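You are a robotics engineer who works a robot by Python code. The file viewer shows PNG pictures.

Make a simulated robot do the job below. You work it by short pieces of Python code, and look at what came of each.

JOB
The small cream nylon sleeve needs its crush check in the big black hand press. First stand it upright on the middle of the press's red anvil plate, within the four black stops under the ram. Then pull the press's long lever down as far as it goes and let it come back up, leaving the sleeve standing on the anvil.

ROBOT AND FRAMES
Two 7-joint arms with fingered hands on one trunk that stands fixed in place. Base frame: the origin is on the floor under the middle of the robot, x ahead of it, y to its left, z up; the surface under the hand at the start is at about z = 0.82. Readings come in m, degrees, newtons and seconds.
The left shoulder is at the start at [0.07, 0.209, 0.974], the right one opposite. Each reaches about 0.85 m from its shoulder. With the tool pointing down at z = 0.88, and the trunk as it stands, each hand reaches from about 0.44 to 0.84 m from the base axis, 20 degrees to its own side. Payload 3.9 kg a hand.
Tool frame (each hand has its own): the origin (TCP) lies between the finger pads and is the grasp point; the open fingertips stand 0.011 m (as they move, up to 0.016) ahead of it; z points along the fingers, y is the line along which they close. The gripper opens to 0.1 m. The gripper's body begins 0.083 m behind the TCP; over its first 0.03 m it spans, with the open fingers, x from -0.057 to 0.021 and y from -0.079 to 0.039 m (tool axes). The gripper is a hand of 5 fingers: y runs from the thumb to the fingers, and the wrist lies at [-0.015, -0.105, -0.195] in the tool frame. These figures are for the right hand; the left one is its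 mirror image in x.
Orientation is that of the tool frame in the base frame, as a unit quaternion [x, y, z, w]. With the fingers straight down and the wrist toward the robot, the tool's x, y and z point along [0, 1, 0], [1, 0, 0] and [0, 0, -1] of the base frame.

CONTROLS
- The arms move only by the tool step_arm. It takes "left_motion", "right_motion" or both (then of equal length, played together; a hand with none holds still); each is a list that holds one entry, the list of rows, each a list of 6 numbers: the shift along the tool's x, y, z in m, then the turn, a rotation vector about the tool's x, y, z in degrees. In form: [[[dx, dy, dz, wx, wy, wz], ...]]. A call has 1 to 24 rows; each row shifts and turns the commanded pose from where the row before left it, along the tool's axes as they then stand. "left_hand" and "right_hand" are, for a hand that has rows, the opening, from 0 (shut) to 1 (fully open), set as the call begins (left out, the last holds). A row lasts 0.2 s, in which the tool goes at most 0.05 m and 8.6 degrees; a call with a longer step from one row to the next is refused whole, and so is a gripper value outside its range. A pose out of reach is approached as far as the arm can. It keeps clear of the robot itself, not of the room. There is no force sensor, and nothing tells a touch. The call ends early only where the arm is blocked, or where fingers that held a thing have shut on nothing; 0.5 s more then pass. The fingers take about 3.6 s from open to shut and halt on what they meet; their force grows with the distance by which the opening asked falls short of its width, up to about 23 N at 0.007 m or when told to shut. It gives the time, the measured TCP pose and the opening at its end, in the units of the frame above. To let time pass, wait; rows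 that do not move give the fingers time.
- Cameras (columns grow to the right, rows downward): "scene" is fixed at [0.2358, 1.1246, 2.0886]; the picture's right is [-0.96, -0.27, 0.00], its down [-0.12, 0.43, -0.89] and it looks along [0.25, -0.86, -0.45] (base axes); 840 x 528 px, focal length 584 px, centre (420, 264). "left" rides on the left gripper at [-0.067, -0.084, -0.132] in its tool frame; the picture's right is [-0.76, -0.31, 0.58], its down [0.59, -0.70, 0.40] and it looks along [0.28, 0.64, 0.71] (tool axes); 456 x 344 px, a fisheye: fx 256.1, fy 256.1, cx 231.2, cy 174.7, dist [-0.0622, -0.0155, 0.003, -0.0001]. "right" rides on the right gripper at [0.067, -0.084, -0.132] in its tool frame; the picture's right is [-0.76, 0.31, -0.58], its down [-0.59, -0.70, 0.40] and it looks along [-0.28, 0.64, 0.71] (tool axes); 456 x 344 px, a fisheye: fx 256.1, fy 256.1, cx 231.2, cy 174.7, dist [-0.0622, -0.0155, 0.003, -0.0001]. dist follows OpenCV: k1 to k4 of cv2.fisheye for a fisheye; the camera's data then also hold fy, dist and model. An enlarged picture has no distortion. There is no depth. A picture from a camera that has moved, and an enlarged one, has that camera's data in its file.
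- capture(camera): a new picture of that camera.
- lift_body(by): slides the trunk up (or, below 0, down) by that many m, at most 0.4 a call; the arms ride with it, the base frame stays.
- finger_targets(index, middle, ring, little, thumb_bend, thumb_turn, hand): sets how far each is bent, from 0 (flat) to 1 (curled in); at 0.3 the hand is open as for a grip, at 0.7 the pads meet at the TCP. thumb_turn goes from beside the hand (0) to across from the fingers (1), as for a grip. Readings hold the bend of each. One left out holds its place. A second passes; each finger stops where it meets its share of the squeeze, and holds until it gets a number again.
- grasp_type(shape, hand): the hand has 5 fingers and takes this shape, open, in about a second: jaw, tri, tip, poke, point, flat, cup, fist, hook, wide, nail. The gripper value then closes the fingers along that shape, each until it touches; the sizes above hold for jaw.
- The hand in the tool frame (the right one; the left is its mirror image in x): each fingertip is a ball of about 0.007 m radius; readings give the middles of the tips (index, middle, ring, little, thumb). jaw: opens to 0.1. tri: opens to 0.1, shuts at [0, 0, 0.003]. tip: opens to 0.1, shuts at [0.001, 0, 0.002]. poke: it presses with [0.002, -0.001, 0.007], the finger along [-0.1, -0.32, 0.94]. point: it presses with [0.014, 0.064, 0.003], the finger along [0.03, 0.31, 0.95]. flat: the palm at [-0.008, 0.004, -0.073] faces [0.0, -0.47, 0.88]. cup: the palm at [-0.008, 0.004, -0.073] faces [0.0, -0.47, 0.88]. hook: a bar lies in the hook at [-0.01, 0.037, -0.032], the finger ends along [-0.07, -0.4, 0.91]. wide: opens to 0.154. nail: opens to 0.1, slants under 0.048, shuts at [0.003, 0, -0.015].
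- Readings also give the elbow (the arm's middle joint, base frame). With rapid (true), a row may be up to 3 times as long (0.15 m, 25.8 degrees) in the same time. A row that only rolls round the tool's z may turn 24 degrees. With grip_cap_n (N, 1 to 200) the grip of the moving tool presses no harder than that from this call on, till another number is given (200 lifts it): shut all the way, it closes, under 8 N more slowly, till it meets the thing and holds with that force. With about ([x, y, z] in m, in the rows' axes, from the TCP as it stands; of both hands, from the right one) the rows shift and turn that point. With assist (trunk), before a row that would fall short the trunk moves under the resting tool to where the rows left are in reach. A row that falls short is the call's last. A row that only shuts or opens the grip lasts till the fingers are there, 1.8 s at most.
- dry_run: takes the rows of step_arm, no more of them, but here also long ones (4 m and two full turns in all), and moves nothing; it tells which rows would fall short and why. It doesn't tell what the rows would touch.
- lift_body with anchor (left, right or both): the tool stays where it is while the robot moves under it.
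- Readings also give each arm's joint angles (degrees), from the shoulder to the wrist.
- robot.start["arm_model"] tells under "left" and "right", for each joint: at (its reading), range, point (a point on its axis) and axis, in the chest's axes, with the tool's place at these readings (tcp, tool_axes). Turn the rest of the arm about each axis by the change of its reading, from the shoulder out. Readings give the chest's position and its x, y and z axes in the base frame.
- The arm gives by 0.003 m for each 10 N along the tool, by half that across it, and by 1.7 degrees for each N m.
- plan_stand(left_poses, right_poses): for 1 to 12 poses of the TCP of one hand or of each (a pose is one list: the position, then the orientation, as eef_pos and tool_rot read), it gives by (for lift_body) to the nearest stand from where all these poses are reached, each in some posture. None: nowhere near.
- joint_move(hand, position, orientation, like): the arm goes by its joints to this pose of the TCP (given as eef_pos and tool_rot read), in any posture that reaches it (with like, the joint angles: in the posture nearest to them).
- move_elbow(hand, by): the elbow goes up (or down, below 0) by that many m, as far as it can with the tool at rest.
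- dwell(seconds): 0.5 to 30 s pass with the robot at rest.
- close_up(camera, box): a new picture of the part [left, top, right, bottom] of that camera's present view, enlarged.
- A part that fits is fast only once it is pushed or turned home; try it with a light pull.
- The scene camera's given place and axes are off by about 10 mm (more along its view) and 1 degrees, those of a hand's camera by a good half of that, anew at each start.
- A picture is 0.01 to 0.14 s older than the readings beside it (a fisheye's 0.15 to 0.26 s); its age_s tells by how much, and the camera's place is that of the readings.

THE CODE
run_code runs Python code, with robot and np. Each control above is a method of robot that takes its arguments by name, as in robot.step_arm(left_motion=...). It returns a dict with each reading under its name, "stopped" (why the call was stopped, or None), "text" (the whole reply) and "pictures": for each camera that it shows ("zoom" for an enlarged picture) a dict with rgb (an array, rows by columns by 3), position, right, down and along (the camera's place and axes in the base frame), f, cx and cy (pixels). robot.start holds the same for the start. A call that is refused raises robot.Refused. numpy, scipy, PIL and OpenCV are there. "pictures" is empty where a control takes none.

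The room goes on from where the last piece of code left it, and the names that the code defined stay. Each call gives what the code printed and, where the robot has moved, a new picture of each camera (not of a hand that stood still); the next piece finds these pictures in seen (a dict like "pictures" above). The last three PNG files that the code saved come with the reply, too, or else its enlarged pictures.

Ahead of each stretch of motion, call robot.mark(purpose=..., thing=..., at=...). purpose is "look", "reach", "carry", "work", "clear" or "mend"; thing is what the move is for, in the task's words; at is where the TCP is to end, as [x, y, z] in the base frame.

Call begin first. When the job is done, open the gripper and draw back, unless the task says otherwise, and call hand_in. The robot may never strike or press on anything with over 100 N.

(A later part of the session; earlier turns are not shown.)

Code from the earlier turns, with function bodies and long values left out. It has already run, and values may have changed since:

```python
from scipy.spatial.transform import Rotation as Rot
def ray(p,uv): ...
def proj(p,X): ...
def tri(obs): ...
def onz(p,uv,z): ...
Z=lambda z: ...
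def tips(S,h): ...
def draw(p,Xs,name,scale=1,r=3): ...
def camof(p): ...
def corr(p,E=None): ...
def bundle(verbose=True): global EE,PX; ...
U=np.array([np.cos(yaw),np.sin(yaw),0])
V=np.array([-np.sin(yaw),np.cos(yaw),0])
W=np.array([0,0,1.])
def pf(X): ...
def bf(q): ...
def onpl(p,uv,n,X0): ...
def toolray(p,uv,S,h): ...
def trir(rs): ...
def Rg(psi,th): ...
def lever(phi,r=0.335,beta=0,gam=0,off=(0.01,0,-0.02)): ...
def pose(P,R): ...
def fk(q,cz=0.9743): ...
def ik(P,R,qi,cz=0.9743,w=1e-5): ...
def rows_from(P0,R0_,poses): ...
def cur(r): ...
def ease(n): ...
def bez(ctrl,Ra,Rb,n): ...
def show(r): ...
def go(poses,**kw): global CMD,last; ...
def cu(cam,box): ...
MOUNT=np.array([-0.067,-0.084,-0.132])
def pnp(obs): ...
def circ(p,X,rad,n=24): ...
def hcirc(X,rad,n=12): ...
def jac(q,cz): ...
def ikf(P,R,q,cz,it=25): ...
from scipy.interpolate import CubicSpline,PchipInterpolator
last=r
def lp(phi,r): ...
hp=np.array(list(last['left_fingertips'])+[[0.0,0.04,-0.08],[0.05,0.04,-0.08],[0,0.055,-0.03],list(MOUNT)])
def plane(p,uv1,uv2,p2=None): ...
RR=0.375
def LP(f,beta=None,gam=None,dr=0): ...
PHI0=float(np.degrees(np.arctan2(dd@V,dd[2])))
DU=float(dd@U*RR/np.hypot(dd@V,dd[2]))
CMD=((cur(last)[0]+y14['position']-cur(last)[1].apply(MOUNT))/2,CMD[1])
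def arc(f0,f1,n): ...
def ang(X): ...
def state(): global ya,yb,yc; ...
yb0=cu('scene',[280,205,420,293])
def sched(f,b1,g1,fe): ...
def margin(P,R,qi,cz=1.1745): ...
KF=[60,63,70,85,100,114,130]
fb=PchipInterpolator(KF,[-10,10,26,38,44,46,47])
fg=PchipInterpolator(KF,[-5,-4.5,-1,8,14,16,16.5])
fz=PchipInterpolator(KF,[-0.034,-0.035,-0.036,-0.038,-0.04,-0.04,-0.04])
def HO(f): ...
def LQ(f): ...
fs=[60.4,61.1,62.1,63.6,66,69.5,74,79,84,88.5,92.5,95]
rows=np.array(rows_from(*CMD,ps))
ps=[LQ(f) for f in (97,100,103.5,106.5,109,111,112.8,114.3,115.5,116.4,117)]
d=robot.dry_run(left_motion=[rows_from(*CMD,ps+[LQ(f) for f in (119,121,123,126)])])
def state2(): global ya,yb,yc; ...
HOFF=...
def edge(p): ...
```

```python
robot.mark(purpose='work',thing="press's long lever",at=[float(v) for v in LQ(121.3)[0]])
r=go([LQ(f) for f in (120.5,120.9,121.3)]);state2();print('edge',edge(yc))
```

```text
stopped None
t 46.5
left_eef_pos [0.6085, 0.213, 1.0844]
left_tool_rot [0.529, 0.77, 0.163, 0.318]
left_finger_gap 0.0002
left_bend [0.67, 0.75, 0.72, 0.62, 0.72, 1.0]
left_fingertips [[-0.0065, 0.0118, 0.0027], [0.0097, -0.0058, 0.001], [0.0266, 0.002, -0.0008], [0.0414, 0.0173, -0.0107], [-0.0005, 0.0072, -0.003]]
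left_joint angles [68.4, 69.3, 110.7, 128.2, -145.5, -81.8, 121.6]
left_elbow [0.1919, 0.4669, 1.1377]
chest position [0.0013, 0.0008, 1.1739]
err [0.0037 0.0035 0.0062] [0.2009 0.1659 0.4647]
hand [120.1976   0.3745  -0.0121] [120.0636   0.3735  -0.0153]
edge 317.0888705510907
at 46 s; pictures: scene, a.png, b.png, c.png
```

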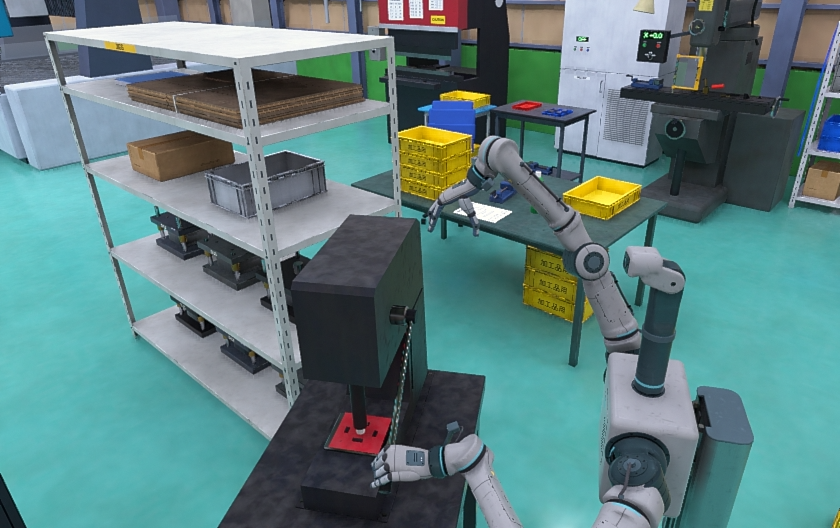

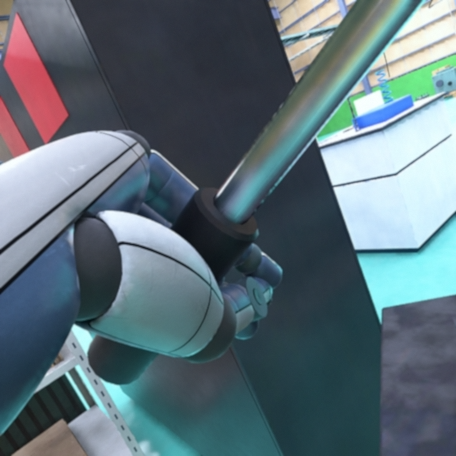

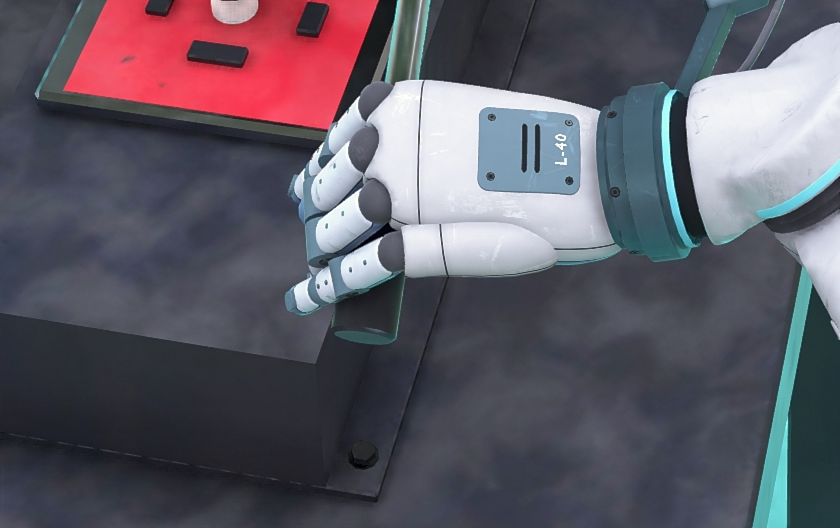

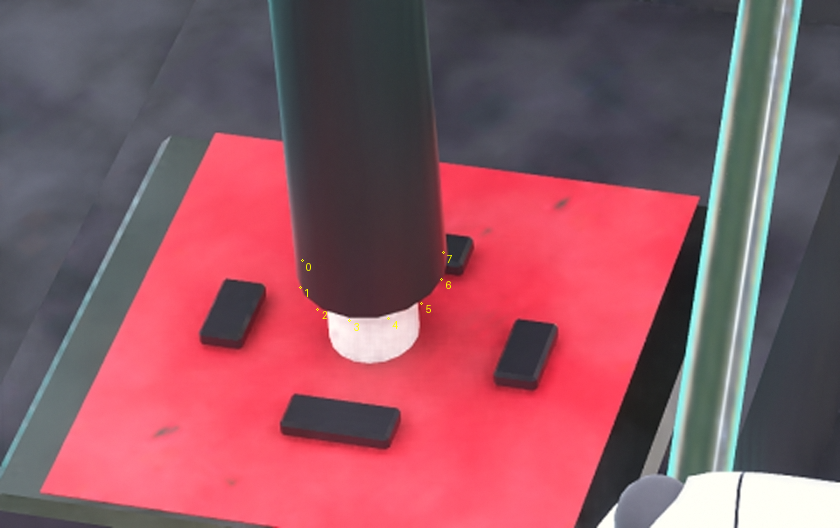

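```python
KB=[PHI0,40,60,85,100,114,130]
gb=PchipInterpolator(KB,[15,28,38,44,45.5,46,47]);gg=PchipInterpolator(KB,[3,7,11,15,15.7,16,16.5]);gz=PchipInterpolator(KB,[-0.036,-0.037,-0.038,-0.04,-0.04,-0.04,-0.04])
def LB(f):
    P,R=lever(f,r=RR,beta=float(gb(f)),gam=float(gg(f)),off=[0.014,0.003,float(gz(f))]);return P+U*DU,R
ps=[LB(121.3+(PHI0+0.3-121.3)*t) for t in ease(22)]
q=np.array(last['left_joint angles'])
for P,R in ps:
    q,e=ikf(P,R,q,1.1745,5)
    print(np.round(q),round(e,4),end=' ')
print(ps[-1][0]+ps[-1][1].apply([0.015,-0.105,-0.195]))
d=robot.dry_run(left_motion=[rows_from(*CMD,ps+[(ps[-1][0]-ps[-1][1].apply([0,0,0.08]),ps[-1][1])])]);print(d['text'])
if d['text'].startswith('every'):
    robot.mark(purpose='work',thing="press's long lever",at=[float(v) for v in ps[-1][0]])
    r=go(ps);HOFF=np.array([0.014,0.003,-0.036]);state()
```

```text
[  69.   70.  110.  129. -145.  -83.  121.] 0.0 [  71.   71.  111.  129. -143.  -83.  117.] 0.0 [  74.   72.  111.  129. -140.  -83.  113.] 0.0 [  77.   73.  112.  128. -137.  -83.  107.] 0.0 [  80.   73.  113.  128. -133.  -84.  100.] 0.0 [  84.   73.  114.  126. -130.  -86.   93.] 0.0 [  88.   71.  115.  124. -126.  -88.   86.] 0.0 [  92.   69.  116.  121. -124.  -90.   79.] 0.0 [  96.   66.  117.  118. -122.  -92.   71.] 0.0 [ 101.   62.  117.  114. -120.  -93.   64.] 0.0 [ 105.   58.  117.  110. -120.  -93.   56.] 0.0 [ 109.   54.  117.  105. -119.  -92.   49.] 0.0 [ 113.   49.  116.  101. -119.  -90.   41.] 0.0 [ 116.   45.  116.   96. -120.  -87.   34.] 0.0 [ 119.   41.  115.   91. -120.  -84.   27.] 0.0 [ 122.   37.  114.   86. -120.  -80.   19.] 0.0 [ 124.   33.  114.   81. -119.  -76.   12.] 0.0 [ 126.   29.  113.   77. -117.  -72.    5.] 0.0 [ 128.   26.  113.   72. -115.  -69.   -1.] 0.0 [ 129.   23.  113.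   68. -113.  -66.   -8.] 0.0 [ 130.   20.  113.   64. -111.  -64.  -13.] 0.0 [ 131.   18.  113.   61. -109.  -62.  -17.] 0.0 [0.4025 0.0864 1.621 ]
every row is in reach
left fingertips at the last pose, as now bent (base frame): [[0.55, 0.013, 1.636], [0.542, 0.033, 1.646], [0.541, 0.032, 1.664], [0.535, 0.02, 1.684], [0.544, 0.017, 1.641]]
stopped None
t 51.5
left_eef_pos [0.6305, 0.0543, 1.6304]
left_tool_rot [0.683, 0.247, 0.687, 0.007]
left_finger_gap 0.0002
left_bend [0.7, 0.74, 0.74, 0.67, 0.7, 1.0]
left_fingertips [[-0.0091, 0.0069, 0.0015], [0.0111, -0.0064, 0.0006], [0.0267, -0.0023, -0.0018], [0.0427, 0.0138, -0.0118], [0.0022, 0.0089, -0.0019]]
left_joint angles [127.3, 16.1, 119.8, 59.9, -113.1, -65.9, -18.0]
left_elbow [0.2874, 0.2616, 1.3578]
chest position [0.0041, 0.0006, 1.1731]
err [ 0.0095  0.0046 -0.0041] [ 1.1015 -0.3235 -0.375 ]
hand [21.616   0.3729 -0.0062] [21.4739  0.374  -0.0074]
at 51 s; pictures: scene, right, left, a.png, b.png, c.png
```

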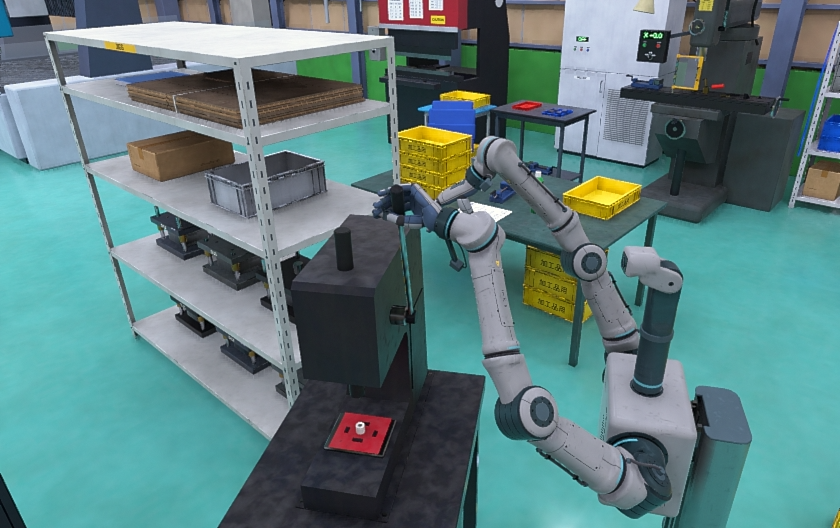

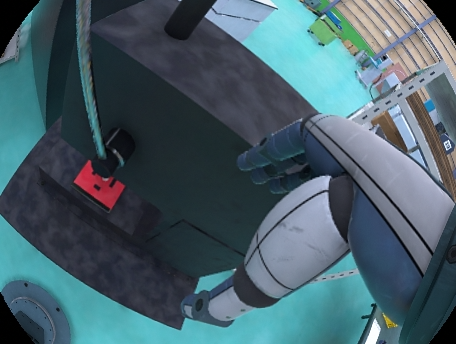

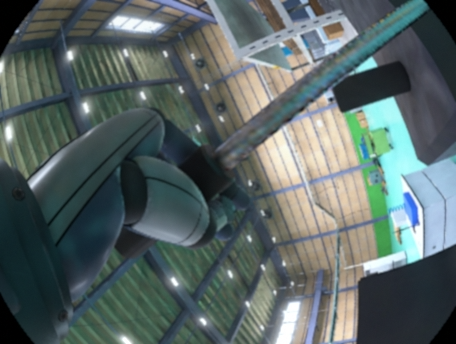

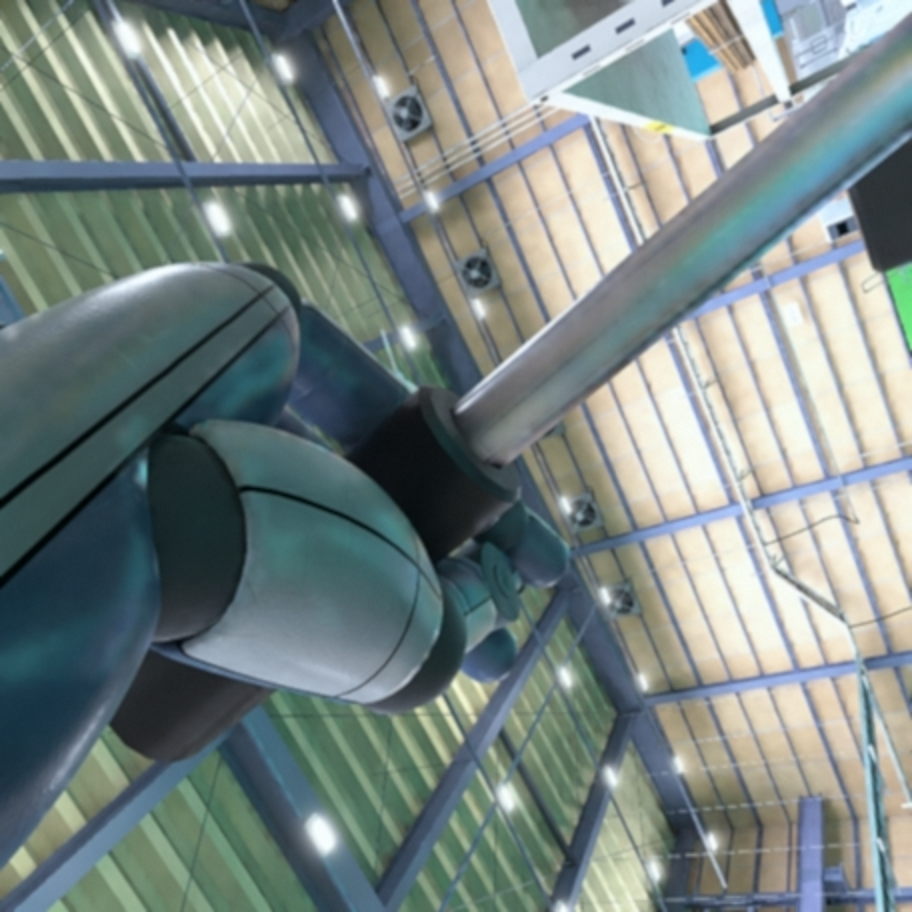

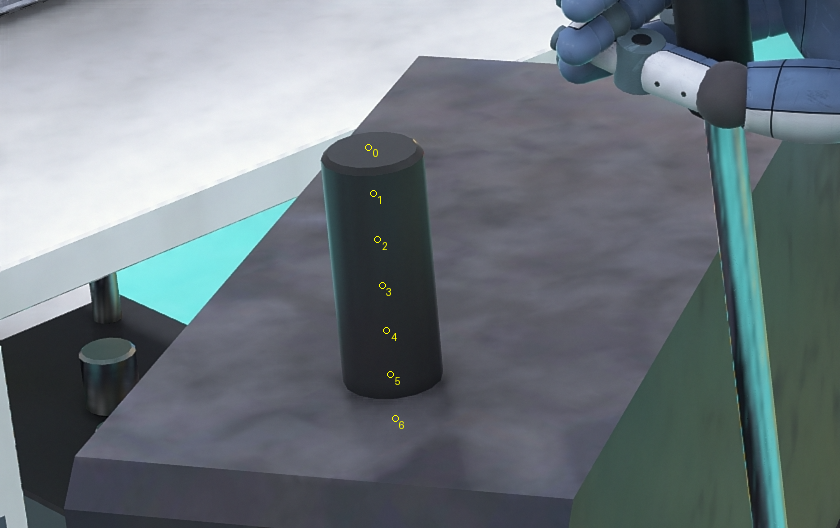

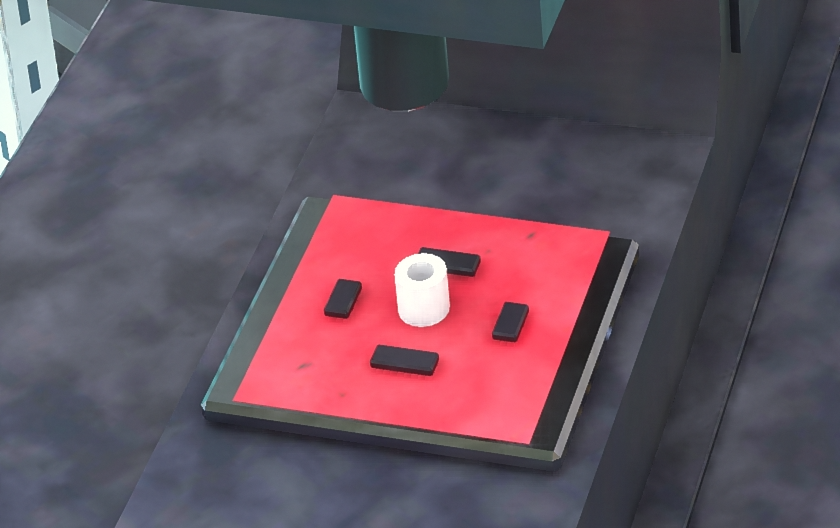

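```python
CMD=cur(last);P0,Rr=CMD
Pend=P0-0.15*U+0.04*V-0.03*W
robot.mark(purpose='clear',thing="press's long lever",at=[float(v) for v in Pend])
r=go([(P0,Rr)],left_hand=1.0)
if r['left_finger_gap']>0.045:
    zt=Rr.apply([0,0,1])
    ps=bez([P0,P0-0.06*zt,P0-0.13*zt,Pend],Rr,Rr*Rot.from_euler('x',-12,degrees=True),10)
    LL=np.array([lp(PHI0,x)+U*DU*x/RR for x in np.arange(0,0.425,0.005)])
    print([float(round(np.linalg.norm((P+R.apply(hp))[:,None]-LL[None],axis=2).min(),3)) for P,R in ps])
    d=robot.dry_run(left_motion=[rows_from(*CMD,ps)]);print(d['text'])
    if d['text'].startswith('every'): r=go(ps,left_hand=1.0)
yb=cu('scene',[280,205,420,293]);yc=cu('scene',[290,380,430,468])
draw(corr(yb),[bf([0,0,1.54])],'b.png');draw(corr(yc),[],'c.png')
for im in (yb0,yb): print(np.array(im['rgb'])[124:138,372,1])
```

```text
stopped None
t 53.4
left_eef_pos [0.6199, 0.0489, 1.6337]
left_tool_rot [0.682, 0.24, 0.691, 0.012]
left_finger_gap 0.0988
left_bend [0.3, 0.3, 0.3, 0.31, 0.31, 0.98]
left_fingertips [[-0.0055, 0.0564, 0.0005], [0.0106, 0.0573, 0.0044], [0.0278, 0.0565, -0.0002], [0.043, 0.0528, -0.0214], [-0.0002, -0.0581, 0.0033]]
left_joint angles [127.2, 16.4, 120.2, 61.1, -112.6, -65.9, -18.3]
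left_elbow [0.2882, 0.2651, 1.3585]
chest position [-0.0002, -0.0, 1.1731]
err [-0.0106 -0.0054  0.0033] [-1.0565  0.2447  0.1292]
[0.044, 0.038, 0.04, 0.046, 0.055, 0.067, 0.077, 0.085, 0.093, 0.099]
every row is in reach
left fingertips at the last pose, as now bent (base frame): [[0.475, 0.03, 1.618], [0.478, 0.035, 1.634], [0.473, 0.041, 1.65], [0.45, 0.047, 1.662], [0.466, 0.139, 1.584]]
stopped None
t 55.9
left_eef_pos [0.4687, 0.0838, 1.6042]
left_tool_rot [0.676, 0.166, 0.713, 0.082]
left_finger_gap 0.0988
left_bend [0.3, 0.3, 0.3, 0.3, 0.31, 0.98]
left_fingertips [[-0.0055, 0.0564, 0.0005], [0.0106, 0.0573, 0.0044], [0.0278, 0.0565, -0.0002], [0.043, 0.0528, -0.0214], [-0.0002, -0.0581, 0.0033]]
left_joint angles [128.3, 44.0, 122.1, 100.6, -96.7, -69.2, -8.3]
left_elbow [0.2346, 0.3883, 1.3282]
chest position [0.0008, -0.0005, 1.1748]
err [-0.0099 -0.0025  0.0038] [-1.0218  0.3692  0.2983]
[105 105 106 104 104 100  82  84  83  84  83  83  82  82]
[106 105 103 102 101  96  85  85  83  84  84  84  83  83]
at 56 s; pictures: scene, right, left, b.png, c.png
```

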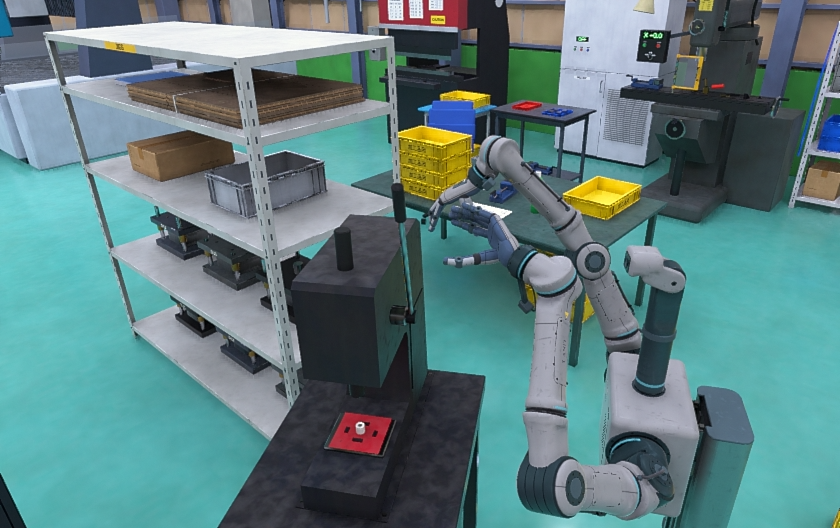

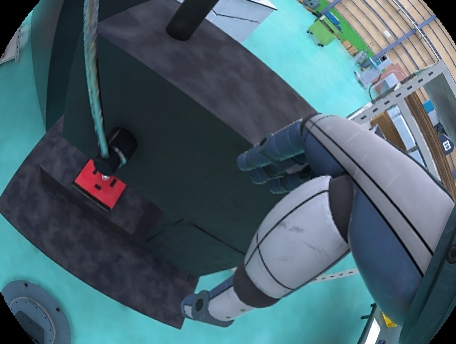

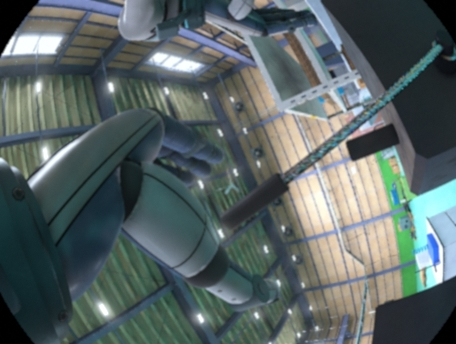

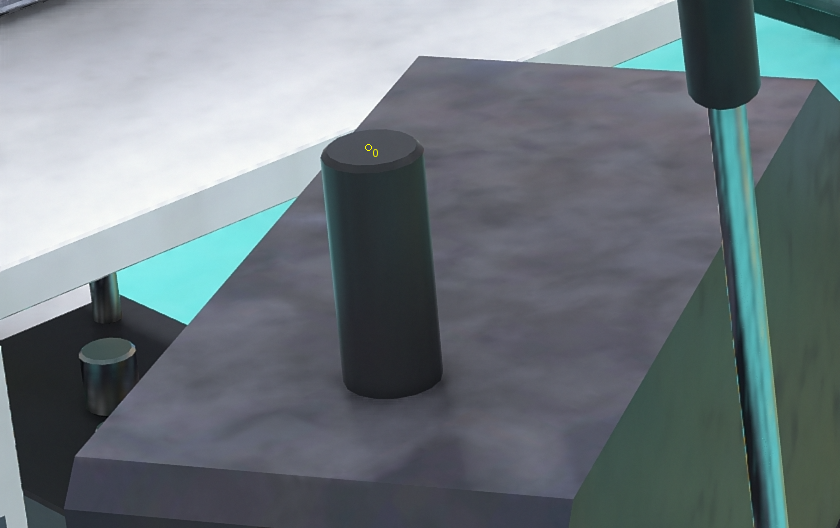

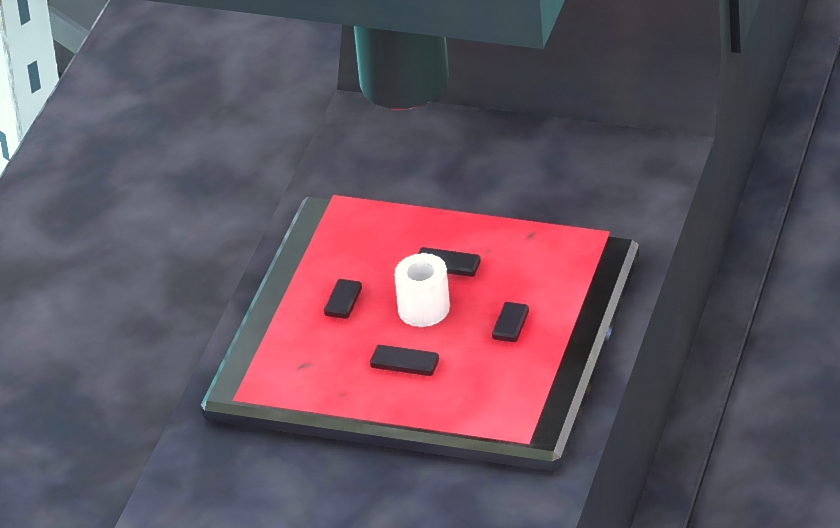

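Request:
hand_in()

```text
Handed in.
```

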